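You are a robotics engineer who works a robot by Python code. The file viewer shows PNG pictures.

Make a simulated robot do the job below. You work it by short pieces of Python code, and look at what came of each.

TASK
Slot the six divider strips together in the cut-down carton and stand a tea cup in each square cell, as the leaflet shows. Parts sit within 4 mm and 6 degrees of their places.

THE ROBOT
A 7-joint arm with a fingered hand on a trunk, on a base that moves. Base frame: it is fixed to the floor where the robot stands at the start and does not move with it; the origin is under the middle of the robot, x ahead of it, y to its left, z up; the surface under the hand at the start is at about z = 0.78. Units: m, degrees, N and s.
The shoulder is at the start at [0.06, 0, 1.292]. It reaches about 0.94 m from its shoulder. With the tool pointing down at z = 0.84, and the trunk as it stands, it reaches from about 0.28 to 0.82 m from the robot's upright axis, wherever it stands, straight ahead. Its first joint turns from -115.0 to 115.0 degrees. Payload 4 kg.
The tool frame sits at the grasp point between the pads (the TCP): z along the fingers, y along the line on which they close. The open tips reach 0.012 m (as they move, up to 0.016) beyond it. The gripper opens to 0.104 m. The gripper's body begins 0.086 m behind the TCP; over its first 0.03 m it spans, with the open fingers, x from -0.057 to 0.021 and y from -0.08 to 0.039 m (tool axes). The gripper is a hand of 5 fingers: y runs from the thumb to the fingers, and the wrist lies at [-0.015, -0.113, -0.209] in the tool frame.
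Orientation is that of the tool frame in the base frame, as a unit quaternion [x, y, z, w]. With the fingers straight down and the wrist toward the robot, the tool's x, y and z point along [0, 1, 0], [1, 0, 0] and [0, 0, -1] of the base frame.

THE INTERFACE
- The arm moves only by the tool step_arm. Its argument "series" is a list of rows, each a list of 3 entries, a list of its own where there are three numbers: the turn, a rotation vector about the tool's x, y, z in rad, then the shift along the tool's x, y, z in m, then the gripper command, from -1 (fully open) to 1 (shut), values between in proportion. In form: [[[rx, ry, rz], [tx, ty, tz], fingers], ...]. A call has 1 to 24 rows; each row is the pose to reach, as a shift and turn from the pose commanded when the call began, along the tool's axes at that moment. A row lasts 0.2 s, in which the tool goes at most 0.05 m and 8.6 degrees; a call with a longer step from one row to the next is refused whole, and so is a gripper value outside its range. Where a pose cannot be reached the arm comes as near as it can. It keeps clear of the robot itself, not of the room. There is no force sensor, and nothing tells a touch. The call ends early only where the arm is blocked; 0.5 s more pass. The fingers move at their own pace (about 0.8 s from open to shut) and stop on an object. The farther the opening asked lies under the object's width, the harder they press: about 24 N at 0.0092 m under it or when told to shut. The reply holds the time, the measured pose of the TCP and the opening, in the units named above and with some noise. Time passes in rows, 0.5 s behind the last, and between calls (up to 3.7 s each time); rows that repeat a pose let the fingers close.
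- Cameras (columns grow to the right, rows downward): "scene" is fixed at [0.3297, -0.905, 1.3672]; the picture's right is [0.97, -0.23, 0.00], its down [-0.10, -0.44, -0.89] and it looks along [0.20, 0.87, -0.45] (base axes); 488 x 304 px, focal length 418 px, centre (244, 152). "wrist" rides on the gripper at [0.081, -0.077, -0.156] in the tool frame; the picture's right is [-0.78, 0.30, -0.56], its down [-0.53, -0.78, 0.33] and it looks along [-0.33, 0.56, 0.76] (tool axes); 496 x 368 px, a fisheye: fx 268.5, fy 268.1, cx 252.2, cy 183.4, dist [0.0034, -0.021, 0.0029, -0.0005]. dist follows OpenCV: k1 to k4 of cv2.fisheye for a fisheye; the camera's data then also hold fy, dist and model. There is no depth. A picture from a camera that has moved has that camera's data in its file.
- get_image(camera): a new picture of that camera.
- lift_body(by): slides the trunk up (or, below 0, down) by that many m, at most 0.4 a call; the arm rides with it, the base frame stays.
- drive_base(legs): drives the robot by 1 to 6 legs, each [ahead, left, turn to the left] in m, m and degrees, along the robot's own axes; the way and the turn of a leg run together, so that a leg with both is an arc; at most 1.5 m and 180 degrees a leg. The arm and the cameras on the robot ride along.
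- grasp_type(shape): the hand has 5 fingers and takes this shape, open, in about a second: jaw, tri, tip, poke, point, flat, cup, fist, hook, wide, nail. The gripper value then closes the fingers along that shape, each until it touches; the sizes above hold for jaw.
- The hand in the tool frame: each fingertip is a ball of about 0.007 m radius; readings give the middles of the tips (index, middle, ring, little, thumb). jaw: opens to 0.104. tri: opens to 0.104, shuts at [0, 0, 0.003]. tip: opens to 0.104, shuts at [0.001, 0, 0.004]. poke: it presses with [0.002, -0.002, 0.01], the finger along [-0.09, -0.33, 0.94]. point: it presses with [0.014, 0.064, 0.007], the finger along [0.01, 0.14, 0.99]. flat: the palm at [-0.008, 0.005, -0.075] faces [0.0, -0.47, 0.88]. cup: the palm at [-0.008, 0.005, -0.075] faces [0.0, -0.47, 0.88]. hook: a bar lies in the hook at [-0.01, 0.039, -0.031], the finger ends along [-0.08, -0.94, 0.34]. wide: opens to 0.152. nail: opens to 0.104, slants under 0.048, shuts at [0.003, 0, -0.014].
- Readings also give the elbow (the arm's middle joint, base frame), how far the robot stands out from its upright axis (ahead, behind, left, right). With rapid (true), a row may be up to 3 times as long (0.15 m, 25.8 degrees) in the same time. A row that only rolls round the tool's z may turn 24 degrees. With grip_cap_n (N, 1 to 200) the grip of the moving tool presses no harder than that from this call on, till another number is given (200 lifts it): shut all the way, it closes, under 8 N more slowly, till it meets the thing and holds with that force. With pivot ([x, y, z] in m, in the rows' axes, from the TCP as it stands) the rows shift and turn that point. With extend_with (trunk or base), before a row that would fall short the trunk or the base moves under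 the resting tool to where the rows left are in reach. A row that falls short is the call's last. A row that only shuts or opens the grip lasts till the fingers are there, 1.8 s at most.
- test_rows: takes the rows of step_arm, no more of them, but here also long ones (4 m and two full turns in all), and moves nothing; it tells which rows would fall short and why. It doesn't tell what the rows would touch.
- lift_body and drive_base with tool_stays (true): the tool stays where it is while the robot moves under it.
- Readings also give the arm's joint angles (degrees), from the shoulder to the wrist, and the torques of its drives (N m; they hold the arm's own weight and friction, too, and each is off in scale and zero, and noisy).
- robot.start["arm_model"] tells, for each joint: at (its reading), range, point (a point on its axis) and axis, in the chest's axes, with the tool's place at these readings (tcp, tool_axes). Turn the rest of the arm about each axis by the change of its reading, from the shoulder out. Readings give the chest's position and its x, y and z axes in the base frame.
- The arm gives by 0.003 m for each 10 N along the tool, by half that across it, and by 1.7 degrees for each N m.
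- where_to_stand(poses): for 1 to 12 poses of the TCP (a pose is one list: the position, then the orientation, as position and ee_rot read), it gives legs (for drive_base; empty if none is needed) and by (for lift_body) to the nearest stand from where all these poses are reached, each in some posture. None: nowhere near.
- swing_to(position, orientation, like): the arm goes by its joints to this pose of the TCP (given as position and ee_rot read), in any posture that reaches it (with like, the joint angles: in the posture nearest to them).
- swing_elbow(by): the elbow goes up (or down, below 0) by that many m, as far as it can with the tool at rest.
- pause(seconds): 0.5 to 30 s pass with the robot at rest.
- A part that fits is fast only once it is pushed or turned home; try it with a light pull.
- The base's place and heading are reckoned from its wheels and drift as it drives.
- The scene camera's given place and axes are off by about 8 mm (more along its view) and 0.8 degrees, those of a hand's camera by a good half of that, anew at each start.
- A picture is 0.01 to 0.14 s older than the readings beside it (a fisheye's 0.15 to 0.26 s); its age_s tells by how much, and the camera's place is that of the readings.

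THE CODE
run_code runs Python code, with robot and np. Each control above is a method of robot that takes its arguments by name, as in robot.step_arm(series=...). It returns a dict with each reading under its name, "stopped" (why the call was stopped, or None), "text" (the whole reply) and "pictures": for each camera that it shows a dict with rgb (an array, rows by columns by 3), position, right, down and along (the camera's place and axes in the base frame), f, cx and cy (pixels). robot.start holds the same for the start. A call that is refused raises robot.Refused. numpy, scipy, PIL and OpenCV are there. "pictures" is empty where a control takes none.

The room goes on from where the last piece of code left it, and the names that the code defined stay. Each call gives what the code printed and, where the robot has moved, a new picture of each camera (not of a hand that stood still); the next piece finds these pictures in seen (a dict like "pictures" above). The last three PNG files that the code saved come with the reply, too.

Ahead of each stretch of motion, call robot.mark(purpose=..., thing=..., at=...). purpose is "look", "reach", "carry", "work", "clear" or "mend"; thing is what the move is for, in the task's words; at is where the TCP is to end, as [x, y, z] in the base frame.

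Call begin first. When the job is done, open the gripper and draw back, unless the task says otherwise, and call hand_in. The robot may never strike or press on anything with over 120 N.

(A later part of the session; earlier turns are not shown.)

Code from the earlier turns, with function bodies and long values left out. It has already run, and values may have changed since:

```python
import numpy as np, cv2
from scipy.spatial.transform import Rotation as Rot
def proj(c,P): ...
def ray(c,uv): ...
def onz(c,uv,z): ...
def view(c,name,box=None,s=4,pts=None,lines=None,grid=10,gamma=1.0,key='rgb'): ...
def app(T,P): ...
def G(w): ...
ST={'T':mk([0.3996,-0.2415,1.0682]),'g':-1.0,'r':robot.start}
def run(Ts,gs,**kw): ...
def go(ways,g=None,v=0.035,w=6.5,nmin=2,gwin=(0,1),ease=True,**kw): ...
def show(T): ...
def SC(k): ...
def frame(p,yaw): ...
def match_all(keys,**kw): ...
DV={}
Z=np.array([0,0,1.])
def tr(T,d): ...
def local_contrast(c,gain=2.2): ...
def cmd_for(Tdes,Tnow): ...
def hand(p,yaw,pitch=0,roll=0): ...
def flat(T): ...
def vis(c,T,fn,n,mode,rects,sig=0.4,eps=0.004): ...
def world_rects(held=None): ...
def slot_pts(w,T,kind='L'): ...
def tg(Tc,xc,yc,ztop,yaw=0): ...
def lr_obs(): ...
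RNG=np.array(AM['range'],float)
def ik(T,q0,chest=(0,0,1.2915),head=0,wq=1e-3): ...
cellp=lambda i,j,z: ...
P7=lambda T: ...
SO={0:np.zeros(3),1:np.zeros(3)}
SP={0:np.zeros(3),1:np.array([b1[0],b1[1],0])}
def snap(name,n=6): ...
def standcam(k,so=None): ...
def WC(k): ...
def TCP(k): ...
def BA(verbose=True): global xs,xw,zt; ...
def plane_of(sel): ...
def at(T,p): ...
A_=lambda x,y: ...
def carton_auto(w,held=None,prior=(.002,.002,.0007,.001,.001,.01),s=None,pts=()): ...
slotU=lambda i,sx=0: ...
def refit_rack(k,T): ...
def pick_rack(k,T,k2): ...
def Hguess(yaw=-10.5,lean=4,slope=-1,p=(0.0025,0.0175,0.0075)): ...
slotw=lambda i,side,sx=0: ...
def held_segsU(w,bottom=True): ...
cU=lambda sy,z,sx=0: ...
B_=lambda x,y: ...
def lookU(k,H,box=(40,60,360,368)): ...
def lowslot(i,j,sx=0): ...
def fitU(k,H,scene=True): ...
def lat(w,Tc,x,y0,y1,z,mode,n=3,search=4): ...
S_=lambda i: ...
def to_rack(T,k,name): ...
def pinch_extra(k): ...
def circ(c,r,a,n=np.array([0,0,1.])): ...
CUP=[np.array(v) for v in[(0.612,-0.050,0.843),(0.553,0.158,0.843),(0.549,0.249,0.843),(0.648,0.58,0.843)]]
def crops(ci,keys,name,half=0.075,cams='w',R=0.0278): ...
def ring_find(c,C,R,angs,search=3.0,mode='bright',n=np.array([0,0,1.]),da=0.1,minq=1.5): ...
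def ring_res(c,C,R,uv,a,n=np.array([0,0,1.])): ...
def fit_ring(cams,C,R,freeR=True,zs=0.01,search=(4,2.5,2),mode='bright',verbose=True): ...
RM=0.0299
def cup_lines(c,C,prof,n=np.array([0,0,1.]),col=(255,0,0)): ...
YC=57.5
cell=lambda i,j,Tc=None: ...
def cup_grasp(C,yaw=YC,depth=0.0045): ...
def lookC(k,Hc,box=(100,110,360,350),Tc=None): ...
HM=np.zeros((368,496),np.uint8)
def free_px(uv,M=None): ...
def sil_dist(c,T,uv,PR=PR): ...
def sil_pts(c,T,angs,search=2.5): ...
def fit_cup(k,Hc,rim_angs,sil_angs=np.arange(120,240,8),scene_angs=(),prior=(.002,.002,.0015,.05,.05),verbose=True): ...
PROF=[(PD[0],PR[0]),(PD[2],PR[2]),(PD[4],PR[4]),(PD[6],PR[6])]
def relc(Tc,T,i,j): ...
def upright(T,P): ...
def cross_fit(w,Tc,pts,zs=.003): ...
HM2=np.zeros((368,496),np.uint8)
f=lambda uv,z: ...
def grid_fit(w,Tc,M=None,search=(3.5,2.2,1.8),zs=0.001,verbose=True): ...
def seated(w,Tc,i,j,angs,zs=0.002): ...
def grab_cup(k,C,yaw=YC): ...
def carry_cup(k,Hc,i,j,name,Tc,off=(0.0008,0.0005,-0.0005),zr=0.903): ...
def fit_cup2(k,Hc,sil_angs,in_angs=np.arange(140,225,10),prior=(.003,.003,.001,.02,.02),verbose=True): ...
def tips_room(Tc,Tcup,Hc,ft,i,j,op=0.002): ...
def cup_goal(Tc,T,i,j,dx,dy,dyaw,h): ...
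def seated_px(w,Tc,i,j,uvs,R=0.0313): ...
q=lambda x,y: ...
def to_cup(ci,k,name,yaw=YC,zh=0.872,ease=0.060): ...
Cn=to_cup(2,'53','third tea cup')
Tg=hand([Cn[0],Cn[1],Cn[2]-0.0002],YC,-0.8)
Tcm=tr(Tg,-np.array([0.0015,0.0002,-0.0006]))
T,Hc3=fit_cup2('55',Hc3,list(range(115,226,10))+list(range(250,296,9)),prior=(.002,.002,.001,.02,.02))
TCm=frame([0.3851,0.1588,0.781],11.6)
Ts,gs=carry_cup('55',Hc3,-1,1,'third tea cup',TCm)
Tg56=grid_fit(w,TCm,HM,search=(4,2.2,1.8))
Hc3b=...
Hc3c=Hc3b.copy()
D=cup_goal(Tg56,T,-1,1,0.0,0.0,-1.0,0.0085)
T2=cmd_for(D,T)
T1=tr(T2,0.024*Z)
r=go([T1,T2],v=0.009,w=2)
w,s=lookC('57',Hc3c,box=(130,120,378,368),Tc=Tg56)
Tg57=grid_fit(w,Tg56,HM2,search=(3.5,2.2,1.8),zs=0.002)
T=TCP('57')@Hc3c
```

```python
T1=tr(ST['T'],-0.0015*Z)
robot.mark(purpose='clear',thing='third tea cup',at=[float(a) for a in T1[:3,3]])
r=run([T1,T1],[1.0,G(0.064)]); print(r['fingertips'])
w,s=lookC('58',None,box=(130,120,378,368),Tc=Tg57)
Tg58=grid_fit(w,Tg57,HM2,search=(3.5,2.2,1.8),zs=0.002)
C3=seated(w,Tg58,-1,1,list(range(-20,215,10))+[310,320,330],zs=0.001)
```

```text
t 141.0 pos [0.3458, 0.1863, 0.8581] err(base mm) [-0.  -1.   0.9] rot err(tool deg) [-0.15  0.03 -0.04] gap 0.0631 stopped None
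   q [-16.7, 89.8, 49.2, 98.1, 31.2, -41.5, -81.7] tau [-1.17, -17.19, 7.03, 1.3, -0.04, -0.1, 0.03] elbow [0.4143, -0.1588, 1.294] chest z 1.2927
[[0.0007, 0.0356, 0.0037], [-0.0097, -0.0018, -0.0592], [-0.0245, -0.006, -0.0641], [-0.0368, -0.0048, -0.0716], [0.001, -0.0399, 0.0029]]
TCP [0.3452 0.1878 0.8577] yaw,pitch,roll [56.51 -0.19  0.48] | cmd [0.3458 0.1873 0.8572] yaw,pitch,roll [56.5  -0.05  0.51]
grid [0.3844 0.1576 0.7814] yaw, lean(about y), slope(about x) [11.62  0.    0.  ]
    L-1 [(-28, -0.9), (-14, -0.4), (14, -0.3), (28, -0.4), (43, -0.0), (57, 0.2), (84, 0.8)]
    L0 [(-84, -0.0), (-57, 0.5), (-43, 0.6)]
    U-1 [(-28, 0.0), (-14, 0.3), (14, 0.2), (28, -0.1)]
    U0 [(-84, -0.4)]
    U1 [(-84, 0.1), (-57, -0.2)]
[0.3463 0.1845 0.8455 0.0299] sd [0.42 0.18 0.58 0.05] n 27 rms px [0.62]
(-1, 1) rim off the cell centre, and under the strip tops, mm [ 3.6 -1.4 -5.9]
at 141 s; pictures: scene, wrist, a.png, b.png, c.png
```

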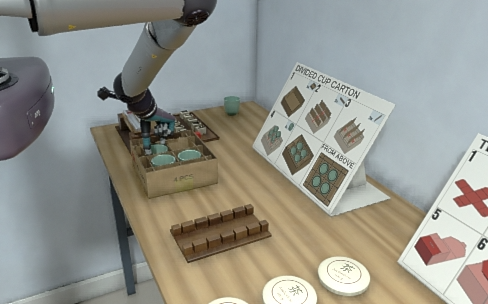

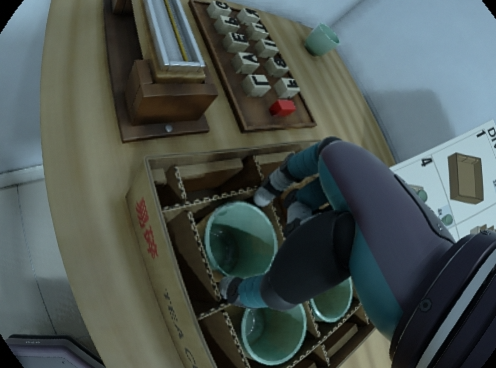

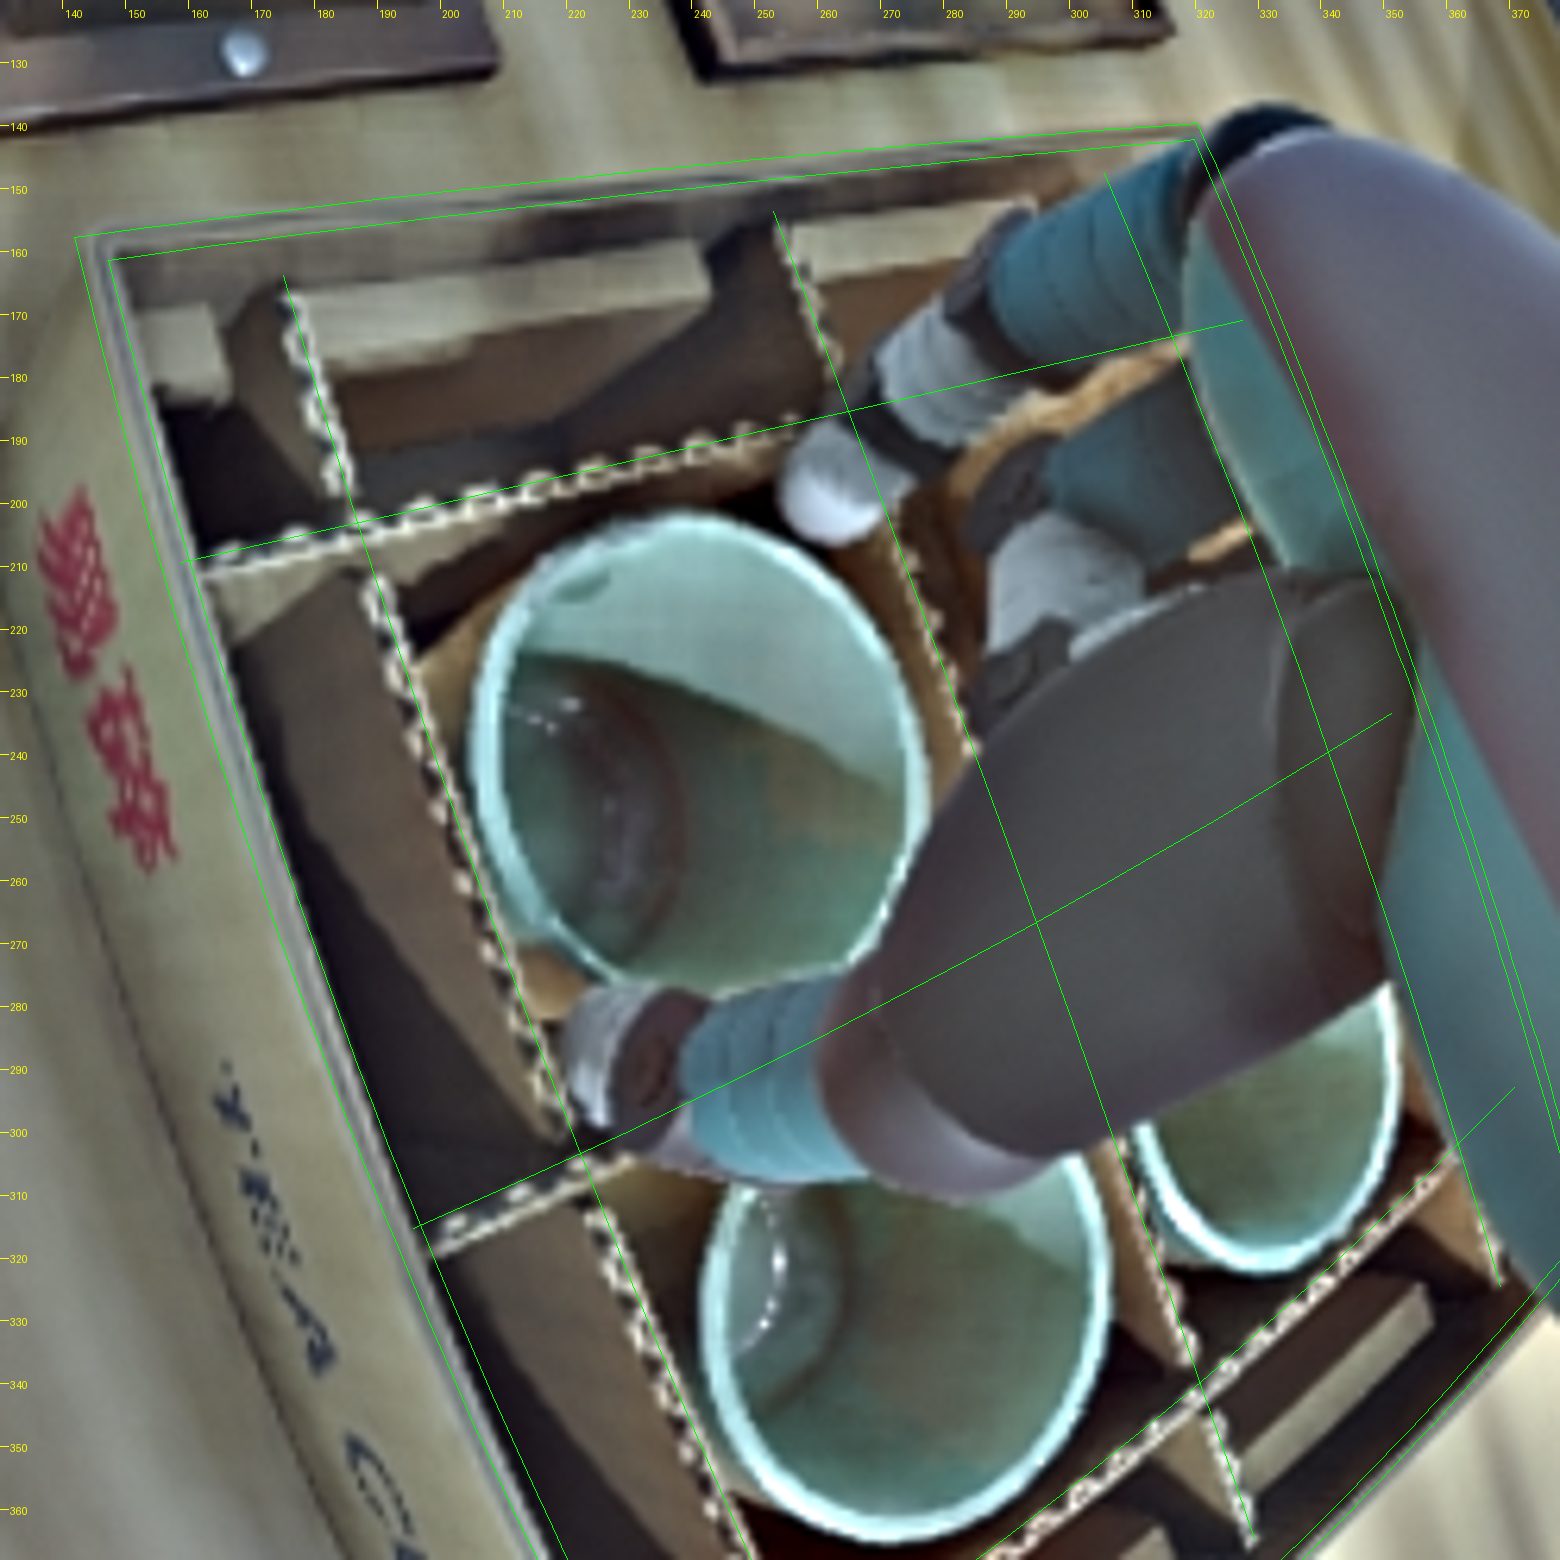

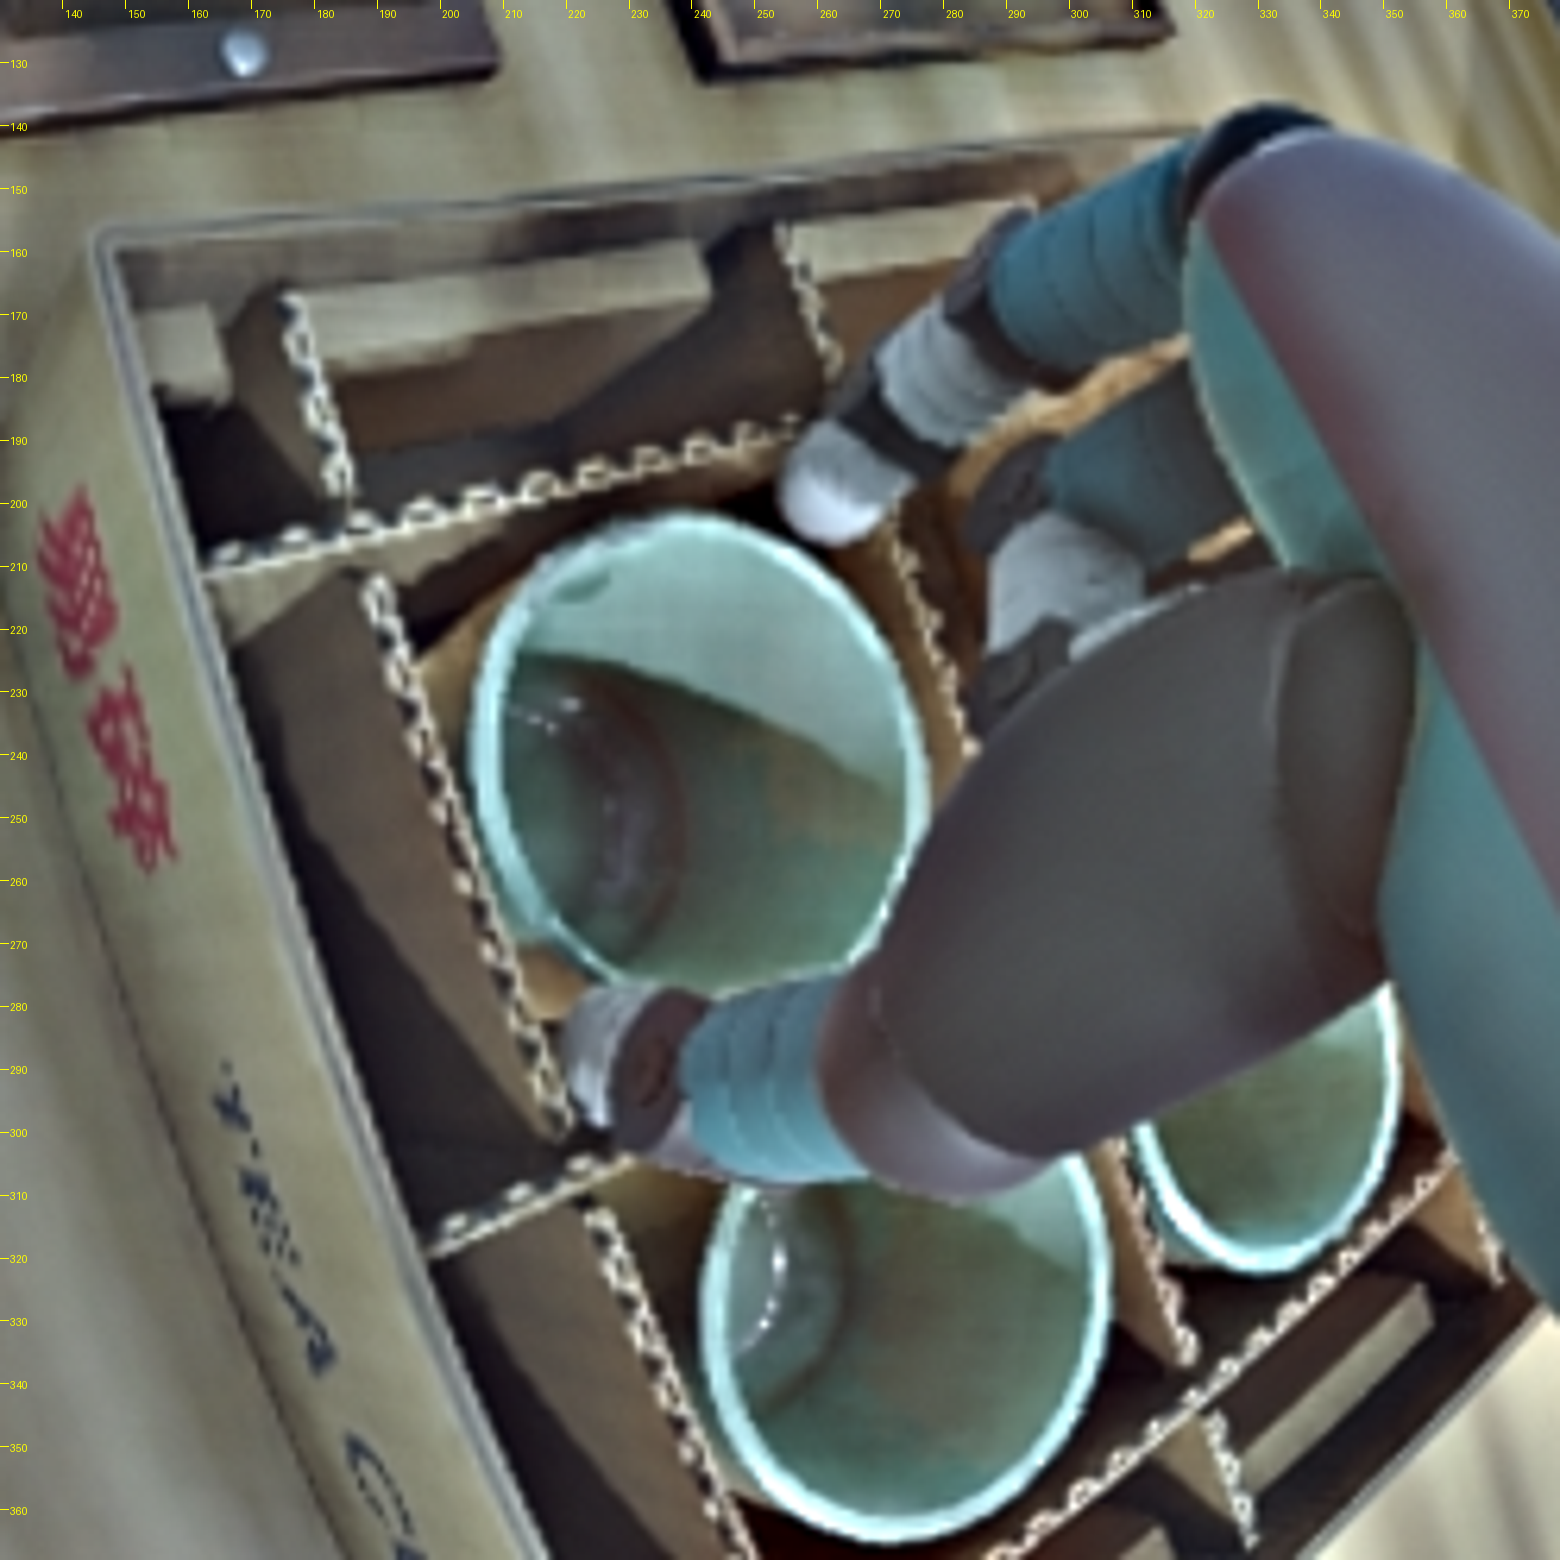

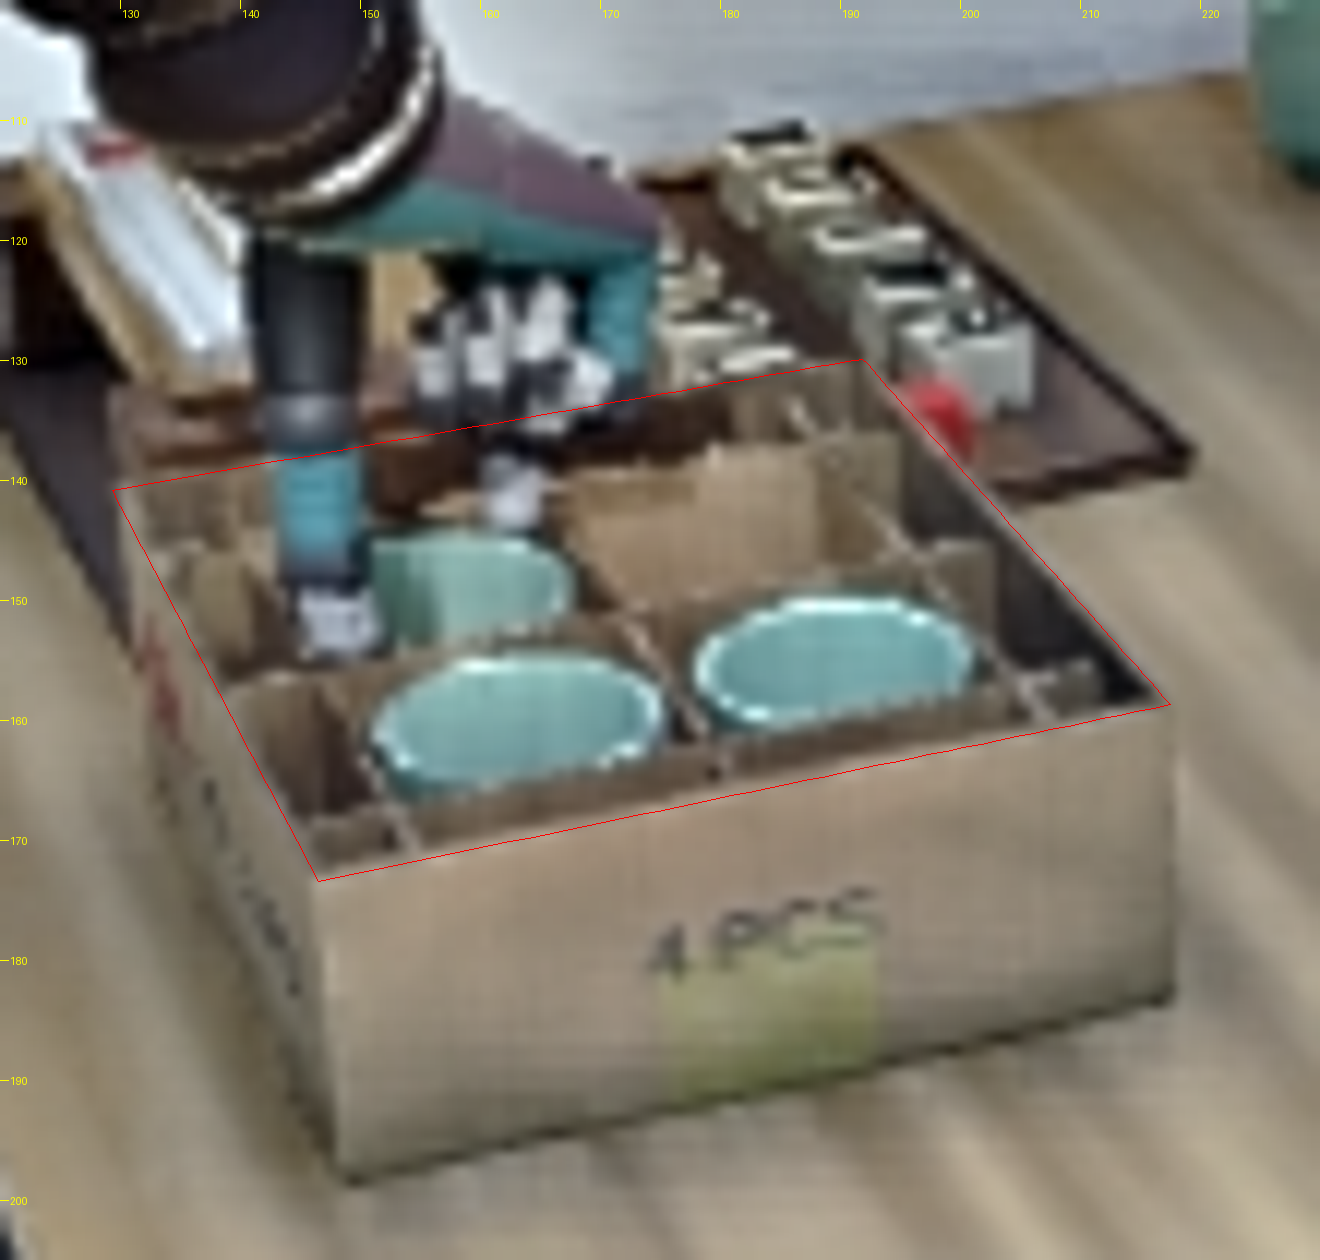

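```python
match_all(['w56','w57','w58','w44','w45']); BA(False)
CUP[3],_=fit_ring([WC(k) for k in['44','45','50','53','54','56','57']],np.array([0.650,0.577,0.841]),RM,freeR=False,zs=0.0005,search=(3,2,1.5))
w=WC('56'); view(w,'a.png',(0,0,496,368),3.1,gamma=0.8,grid=20); view(WC('30'),'b.png',(0,0,496,368),3.1,gamma=0.8,grid=20); view(SC('58'),'c.png',(0,60,300,304),5,gamma=0.8)
```

```text
w56 23; w57 18; w58 19; w44 35; w45 34; 
[0.6513 0.5785 0.8398 0.0303] sd [0.63 0.82 0.39 0.12] n 154 rms px [0.34, 0.31, 0.37, 0.42, 0.24, 0.42, 0.49]
at 141 s; pictures: a.png, b.png, c.png
```

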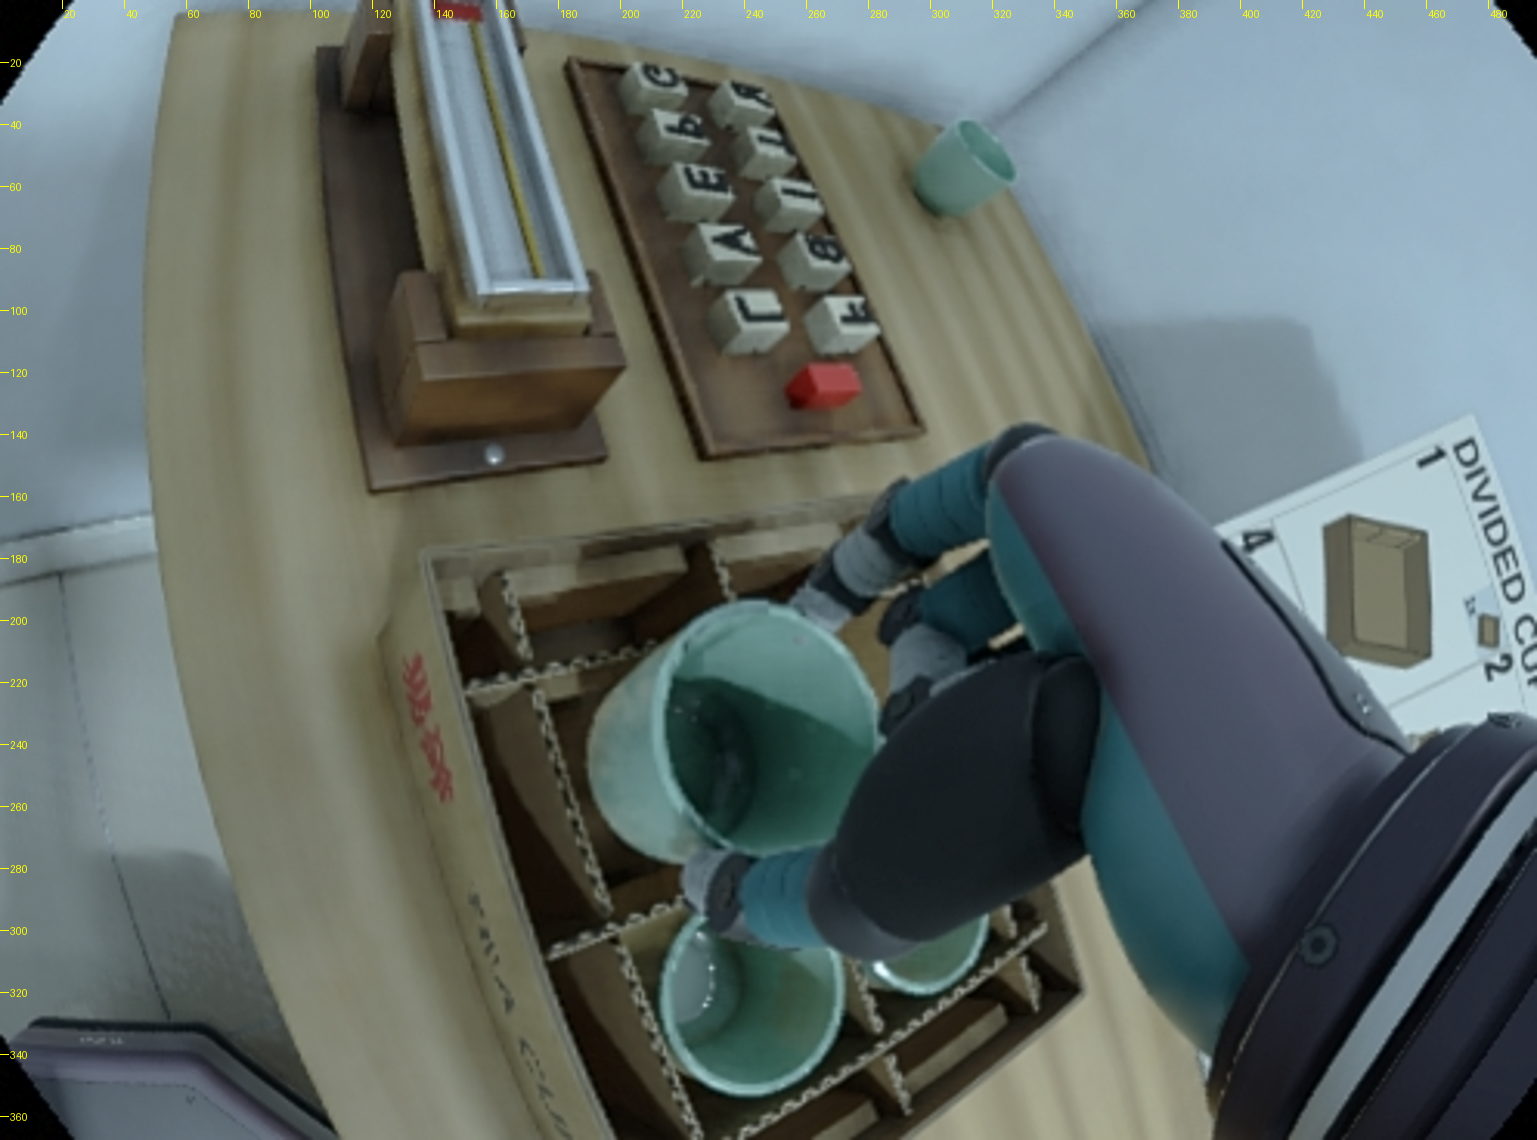

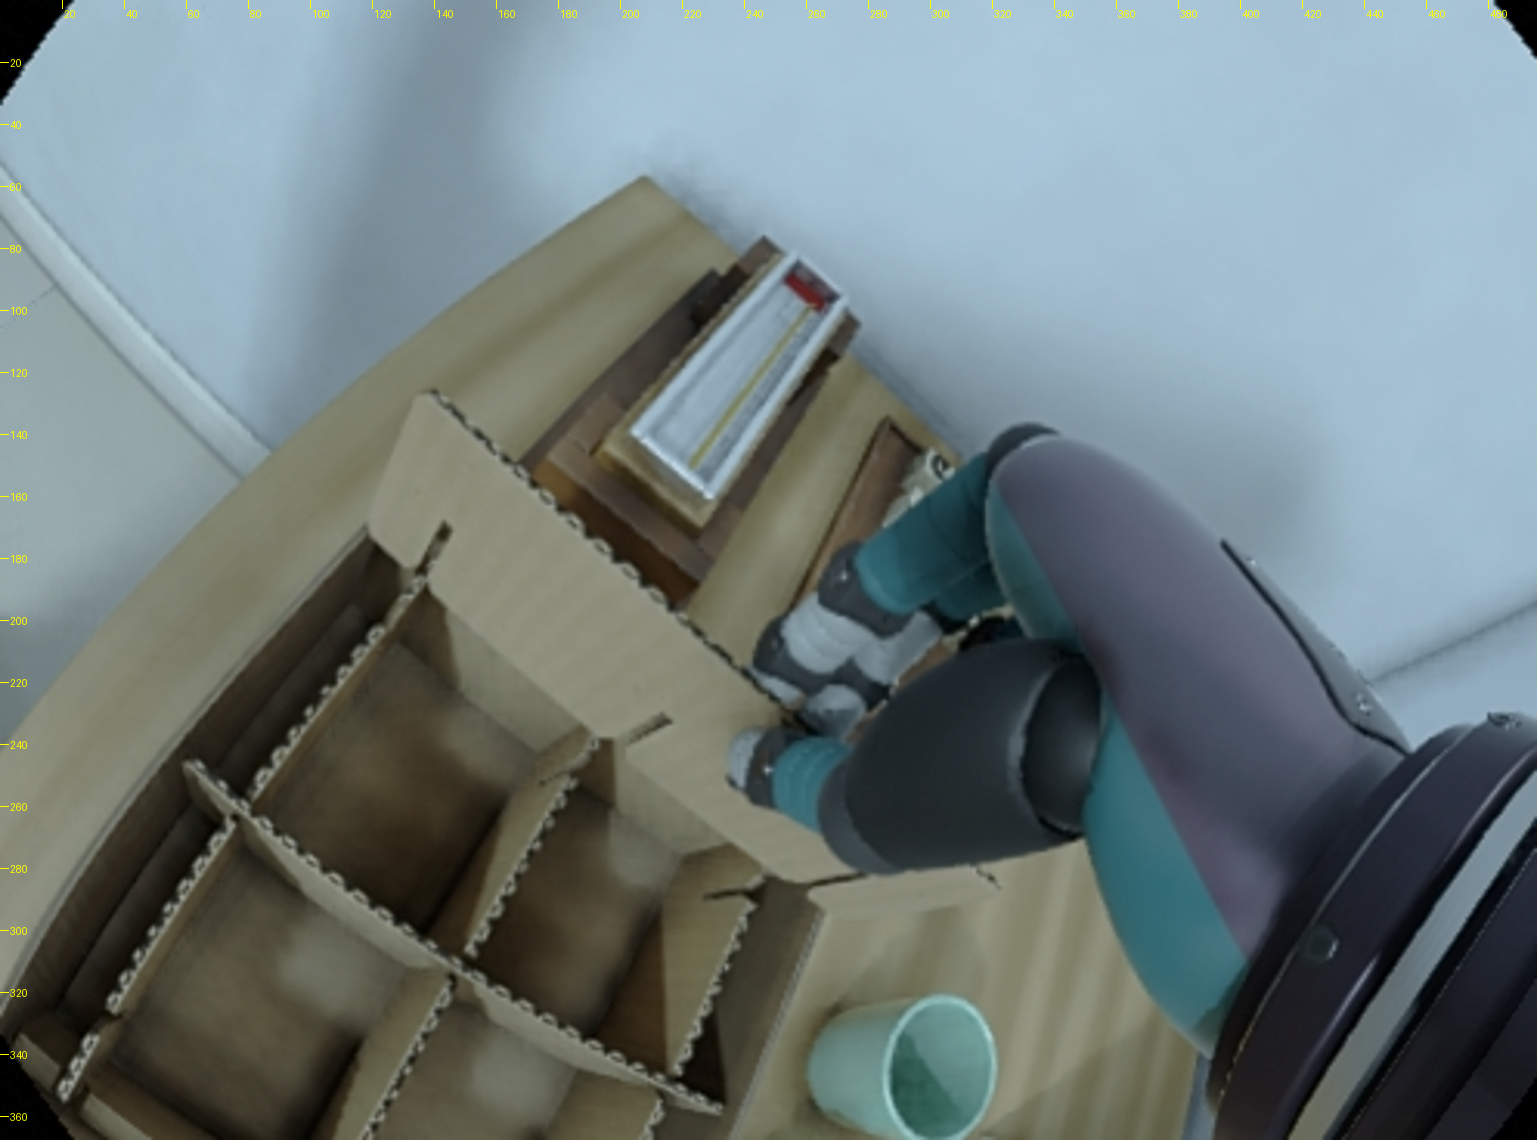

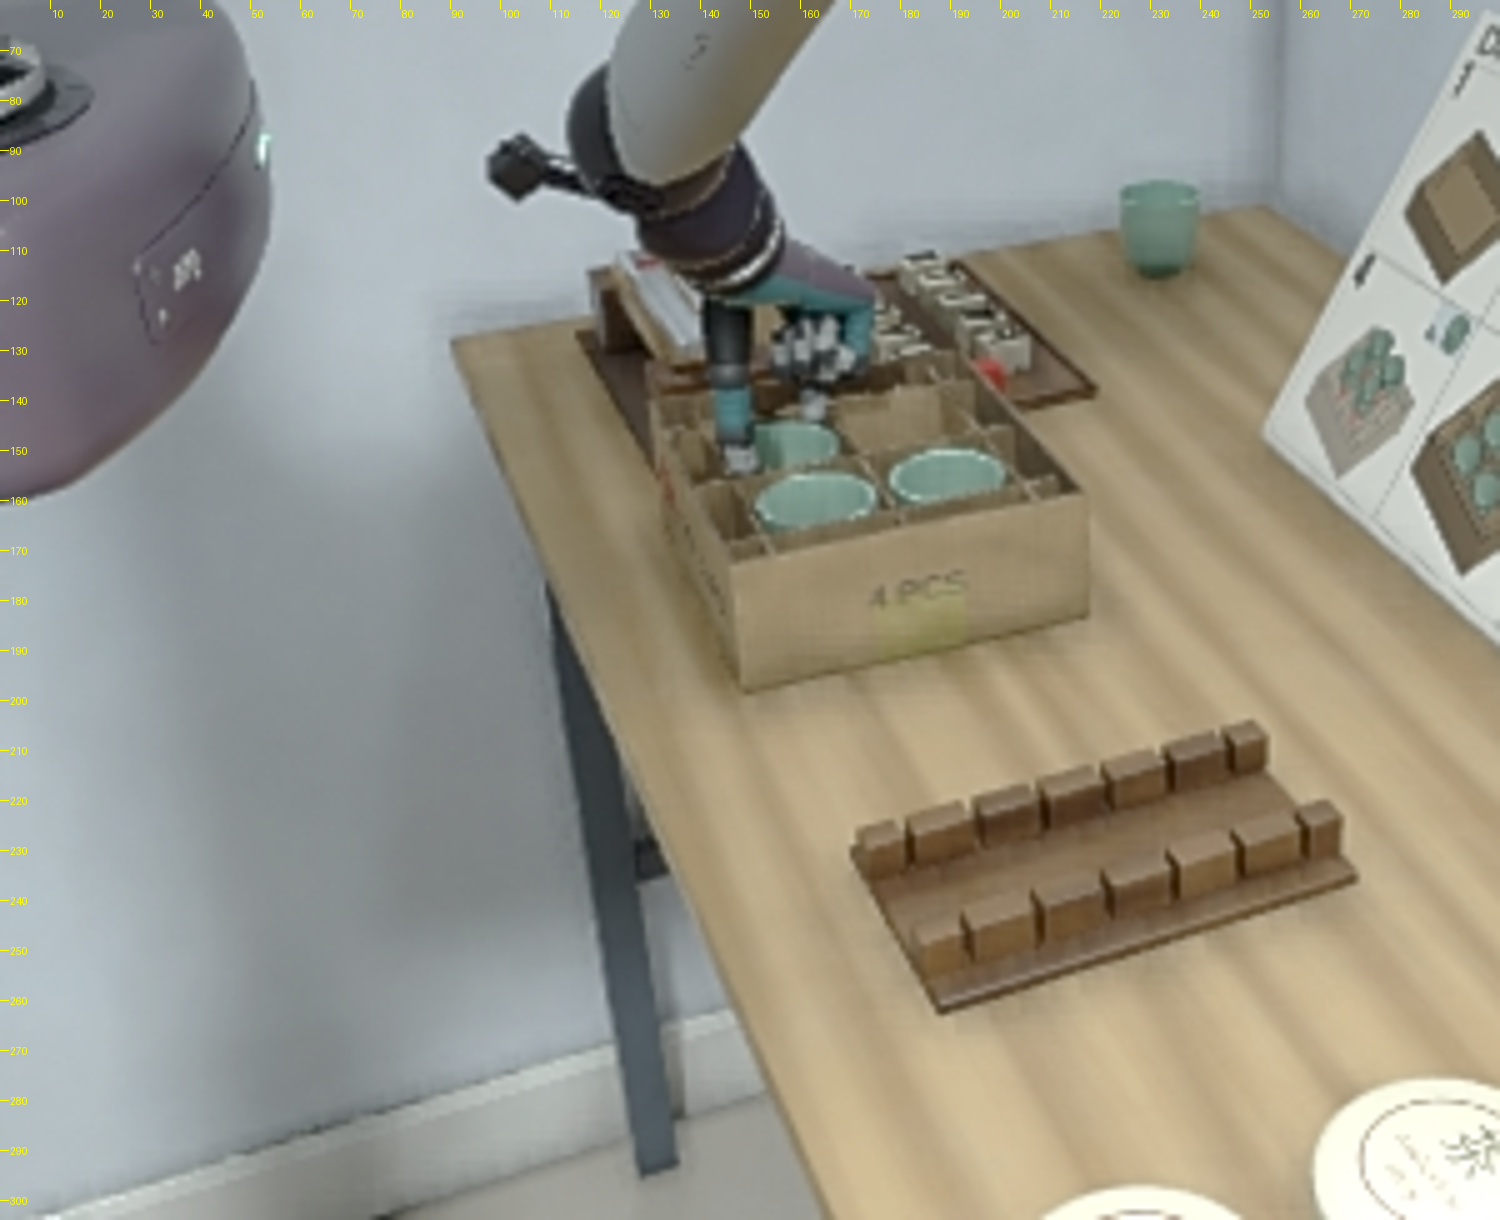

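```python
s=SC('58'); w=WC('56')
print('leg foot',onz(s,(131.5,294.5),0))
for uv in [(75,304),(123,285),(147,278)]: print('skirting',onz(s,uv,0))
for uv in [(0,190),(50,178)]: print('skirting w',onz(w,uv,0))
print('table corner',onz(w,(56,5),0.78))
view(s,'a.png',None,3.2,grid=20)
view(w,'b.png',None,3,grid=20)
print(SO,SP)
```

```text
leg foot [0.1839 0.5221 0.    ]
skirting [-0.0488  0.524   0.    ]
skirting [0.1475 0.5892 0.    ]
skirting [0.2535 0.6083 0.    ]
skirting w [-0.1394  0.5017  0.    ]
skirting w [0.0844 0.559  0.    ]
table corner [0.1294 0.5564 0.78  ]
{0: array([0., 0., 0.]), 1: array([-0.0009,  0.0023, -0.0016])} {0: array([0., 0., 0.]), 1: array([ 0.0184, -0.2573,  0.    ])}
at 141 s; pictures: a.png, b.png
```

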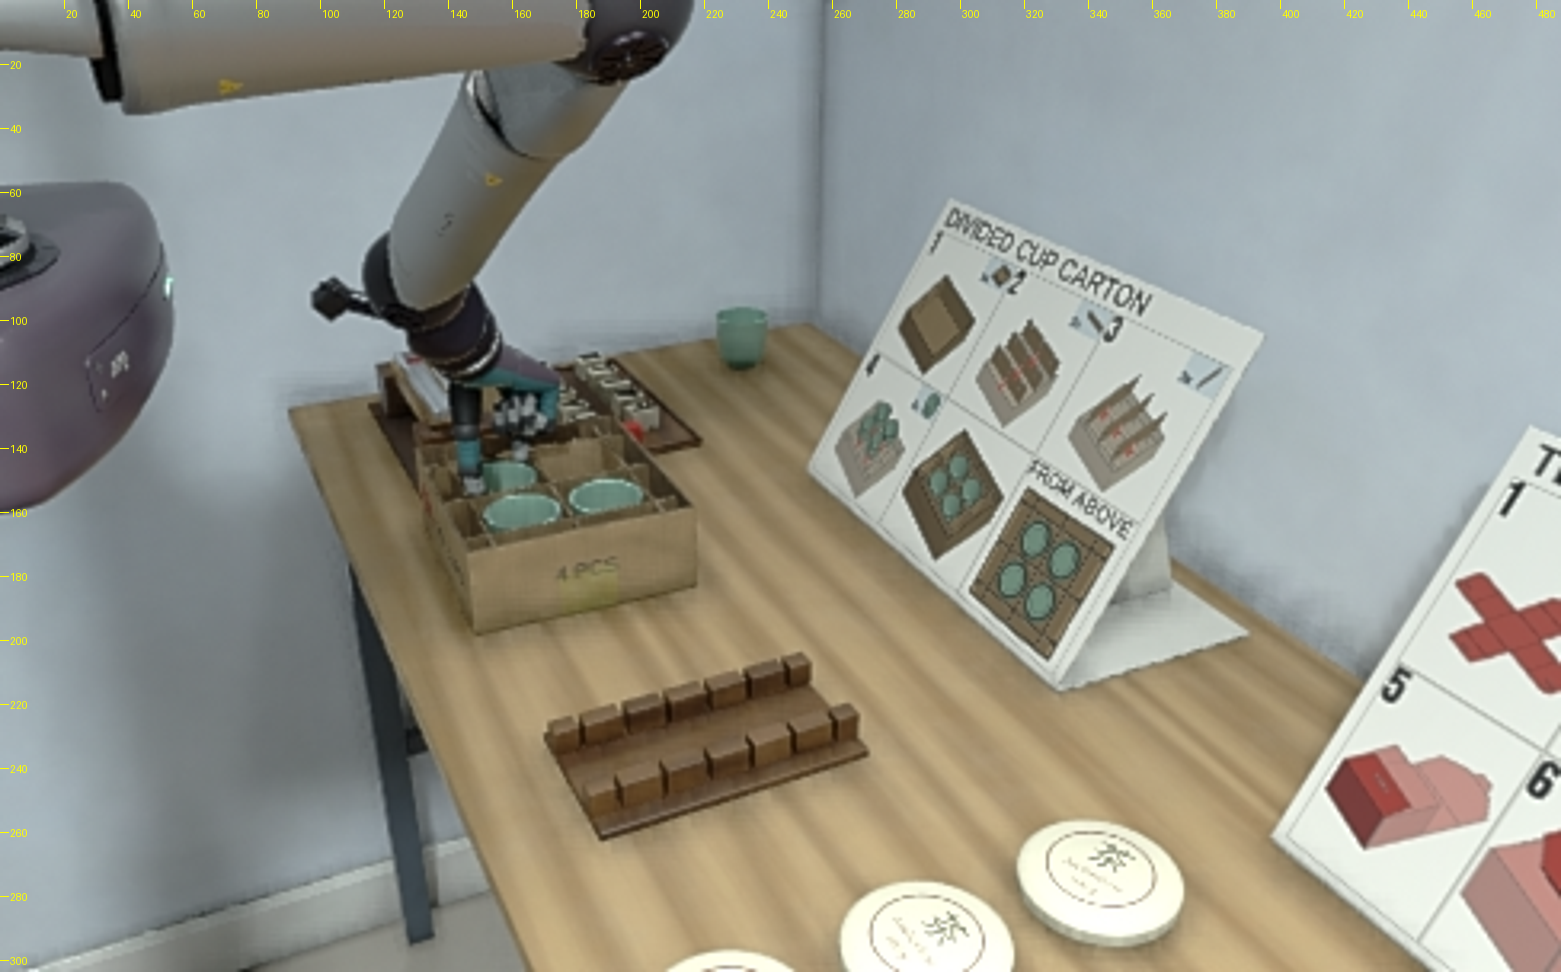

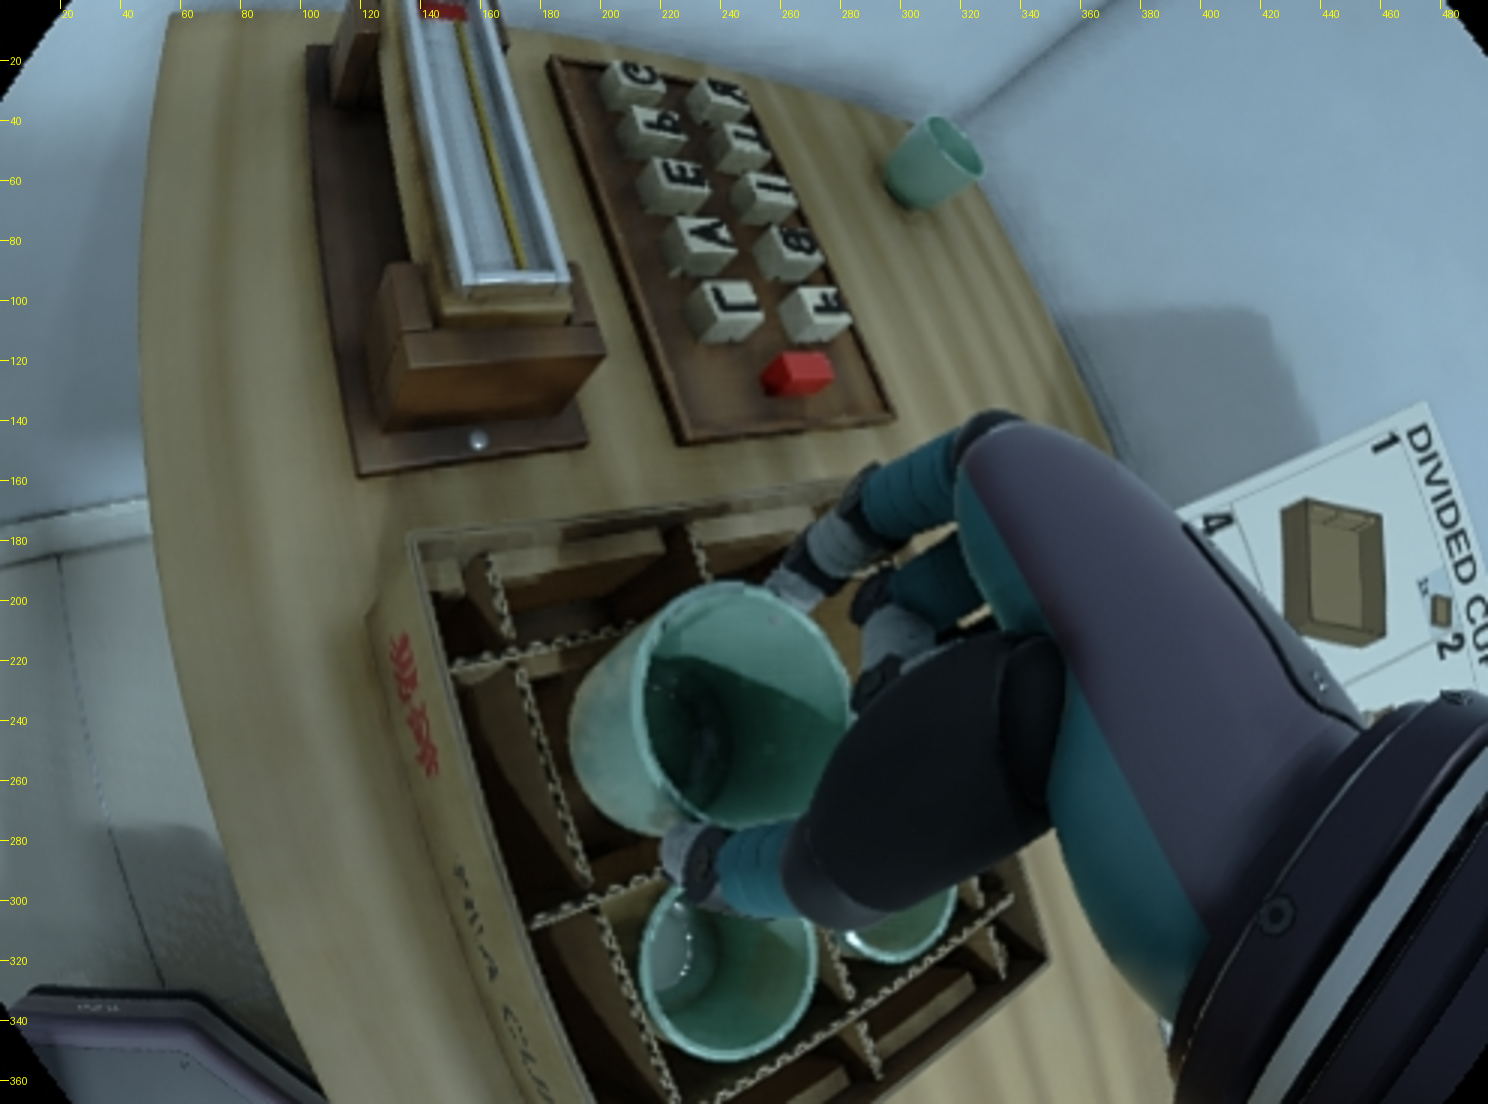

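```python
def pose7(T): return [float(v) for v in np.r_[T[:3,3],Rot.from_matrix(T[:3,:3]).as_quat()]]
Tc=frame([0.3855,0.158,0.781],11.3)
P4=cell(1,1,Tc); print(P4)
for yaw in (40,57.5):
    ps=[hand([CUP[3][0],CUP[3][1],0.84],yaw),hand([CUP[3][0],CUP[3][1],0.89],yaw),hand([P4[0],P4[1],0.857],56.5),hand([P4[0],P4[1],0.93],56.5)]
    r=robot.where_to_stand(poses=[pose7(T) for T in ps]); print(yaw,r['text'])
# room corner from two views
def tri2(c1,uv1,c2,uv2):
    p1,p2=np.array(c1['position']),np.array(c2['position']); d1,d2=ray(c1,uv1),ray(c2,uv2)
    A=np.c_[d1[:2],-d2[:2]]; t=np.linalg.solve(A,(p2-p1)[:2]); return p1+t[0]*d1,p2+t[1]*d2
print('room corner',tri2(s,(257,60),w,(340,23)))
print('table far corner',onz(s,(251,101),0.78))
# trunk front
for uv in [(54,95),(48,65),(30,140),(5,158)]:
    d=ray(s,uv); p0=np.array(s['position']); print(uv,[np.round(p0+d*(y-p0[1])/d[1],3) for y in(-0.36,-0.257,-0.16)])
```

```text
[0.4134 0.1998 0.781 ]
40 legs: [[0.075, 0.45, 0.0]]
by: 0.0
57.5 legs: [[0.075, 0.45, 0.0]]
by: -0.1
room corner (array([0.7956, 0.7442, 0.9393]), array([0.7956, 0.7442, 0.8664]))
table far corner [0.7595 0.6977 0.78  ]
(54, 95) [array([ 0.218, -0.36 ,  1.199]), array([ 0.197, -0.257,  1.167]), array([ 0.178, -0.16 ,  1.136])]
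(48, 65) [array([ 0.218, -0.36 ,  1.237]), array([ 0.197, -0.257,  1.212]), array([ 0.178, -0.16 ,  1.188])]
(30, 140) [array([ 0.178, -0.36 ,  1.141]), array([ 0.15 , -0.257,  1.098]), array([ 0.123, -0.16 ,  1.057])]
(5, 158) [array([ 0.143, -0.36 ,  1.119]), array([ 0.108, -0.257,  1.071]), array([ 0.075, -0.16 ,  1.027])]
at 141 s; pictures: scene, wrist
```

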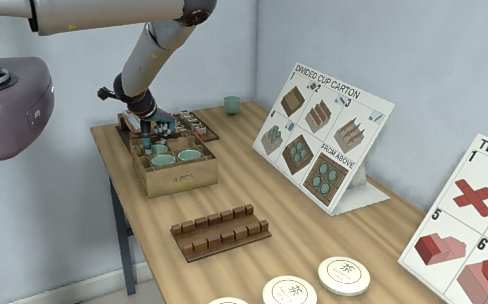

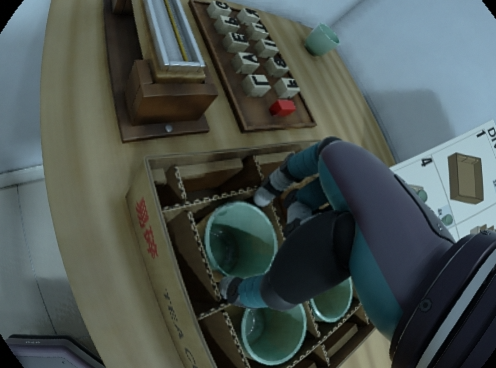

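```python
q0=ST['r']['joint angles']
print(RNG.tolist())
Tq=hand([CUP[3][0],CUP[3][1],0.840],57.5)
for (bx,by,hd) in [(0.0,0.10,0),(0.0,0.14,0),(0.0,0.18,0),(0.0,0.14,13),(-0.02,0.16,13),(0.02,0.16,13)]:
    for dz in (0,-0.1,-0.18):
        out=[]
        for yaw in (35,57.5):
            q,e=ik(hand([CUP[3][0],CUP[3][1],0.840],yaw),q0,chest=(bx+0.0037,by+0.004,1.2927+dz),head=hd)
            out.append((yaw,round(e,1),np.round(q).astype(int).tolist()))
        print((bx,by,hd,dz),out)
```

```text
[[-112.0, 112.0], [-18.0, 155.0], [-147.0, 147.0], [2.0, 152.0], [-164.0, 164.0], [-115.0, 115.0], [-172.0, 172.0]]
(0.0, 0.1, 0, 0) [(35, np.float64(0.0), [-26, 109, 80, 23, 74, -34, -154]), (57.5, np.float64(0.0), [-33, 107, 17, 7, 6, 34, -38])]
(0.0, 0.1, 0, -0.1) [(35, np.float64(0.0), [-18, 98, 76, 40, 74, -42, -145]), (57.5, np.float64(8.3), [-15, 97, 73, 43, 90, -34, -172])]
(0.0, 0.1, 0, -0.18) [(35, np.float64(0.0), [-16, 91, 79, 46, 76, -49, -145]), (57.5, np.float64(6.9), [-12, 91, 78, 48, 90, -42, -172])]
(0.0, 0.14, 0, 0) [(35, np.float64(0.0), [-17, 106, 71, 37, 73, -32, -144]), (57.5, np.float64(0.0), [-28, 97, 14, 29, 17, 24, -49])]
(0.0, 0.14, 0, -0.1) [(35, np.float64(0.0), [-11, 96, 71, 50, 74, -40, -140]), (57.5, np.float64(6.3), [-8, 96, 71, 50, 90, -34, -172])]
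(0.0, 0.14, 0, -0.18) [(35, np.float64(0.0), [-8, 89, 76, 55, 77, -47, -142]), (57.5, np.float64(5.4), [-6, 91, 78, 55, 90, -42, -172])]
(0.0, 0.18, 0, 0) [(35, np.float64(0.0), [-10, 103, 64, 46, 72, -30, -138]), (57.5, np.float64(0.0), [-23, 93, 16, 39, 21, 20, -58])]
(0.0, 0.18, 0, -0.1) [(35, np.float64(0.0), [-5, 93, 67, 58, 74, -38, -137]), (57.5, np.float64(5.4), [-2, 95, 70, 57, 90, -33, -172])]
(0.0, 0.18, 0, -0.18) [(35, np.float64(0.0), [-2, 87, 74, 62, 77, -46, -140]), (57.5, np.float64(4.9), [1, 90, 77, 61, 90, -41, -172])]
(0.0, 0.14, 13, 0) [(35, np.float64(0.0), [-1, 105, 68, 40, 73, -31, -143]), (57.5, np.float64(0.0), [-13, 96, 14, 32, 20, 23, -52])]
(0.0, 0.14, 13, -0.1) [(35, np.float64(0.0), [4, 95, 69, 52, 75, -39, -140]), (57.5, np.float64(0.0), [-13, 80, 11, 46, 21, 23, -50])]
(0.0, 0.14, 13, -0.18) [(35, np.float64(0.0), [6, 89, 75, 57, 77, -46, -142]), (57.5, np.float64(0.0), [-13, 70, 10, 51, 20, 27, -46])]
(-0.02, 0.16, 13, 0) [(35, np.float64(0.0), [0, 107, 72, 37, 75, -31, -150]), (57.5, np.float64(0.0), [-11, 98, 15, 27, 17, 26, -53])]
(-0.02, 0.16, 13, -0.1) [(35, np.float64(0.0), [6, 96, 72, 50, 76, -39, -145]), (57.5, np.float64(0.0), [-10, 82, 12, 43, 20, 26, -51])]
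(-0.02, 0.16, 13, -0.18) [(35, np.float64(0.0), [8, 90, 77, 55, 78, -46, -146]), (57.5, np.float64(0.0), [-10, 72, 11, 48, 18, 30, -47])]
(0.02, 0.16, 13, 0) [(35, np.float64(0.0), [2, 100, 58, 51, 70, -29, -129]), (57.5, np.float64(0.0), [-11, 91, 15, 44, 25, 16, -61])]
(0.02, 0.16, 13, -0.1) [(35, np.float64(0.0), [7, 91, 63, 62, 73, -37, -131]), (57.5, np.float64(0.0), [-11, 76, 12, 56, 25, 18, -56])]
(0.02, 0.16, 13, -0.18) [(35, np.float64(0.0), [11, 85, 71, 66, 77, -45, -135]), (57.5, np.float64(0.0), [-11, 66, 11, 61, 23, 23, -51])]
at 141 s; pictures: none, as the robot has not moved
```

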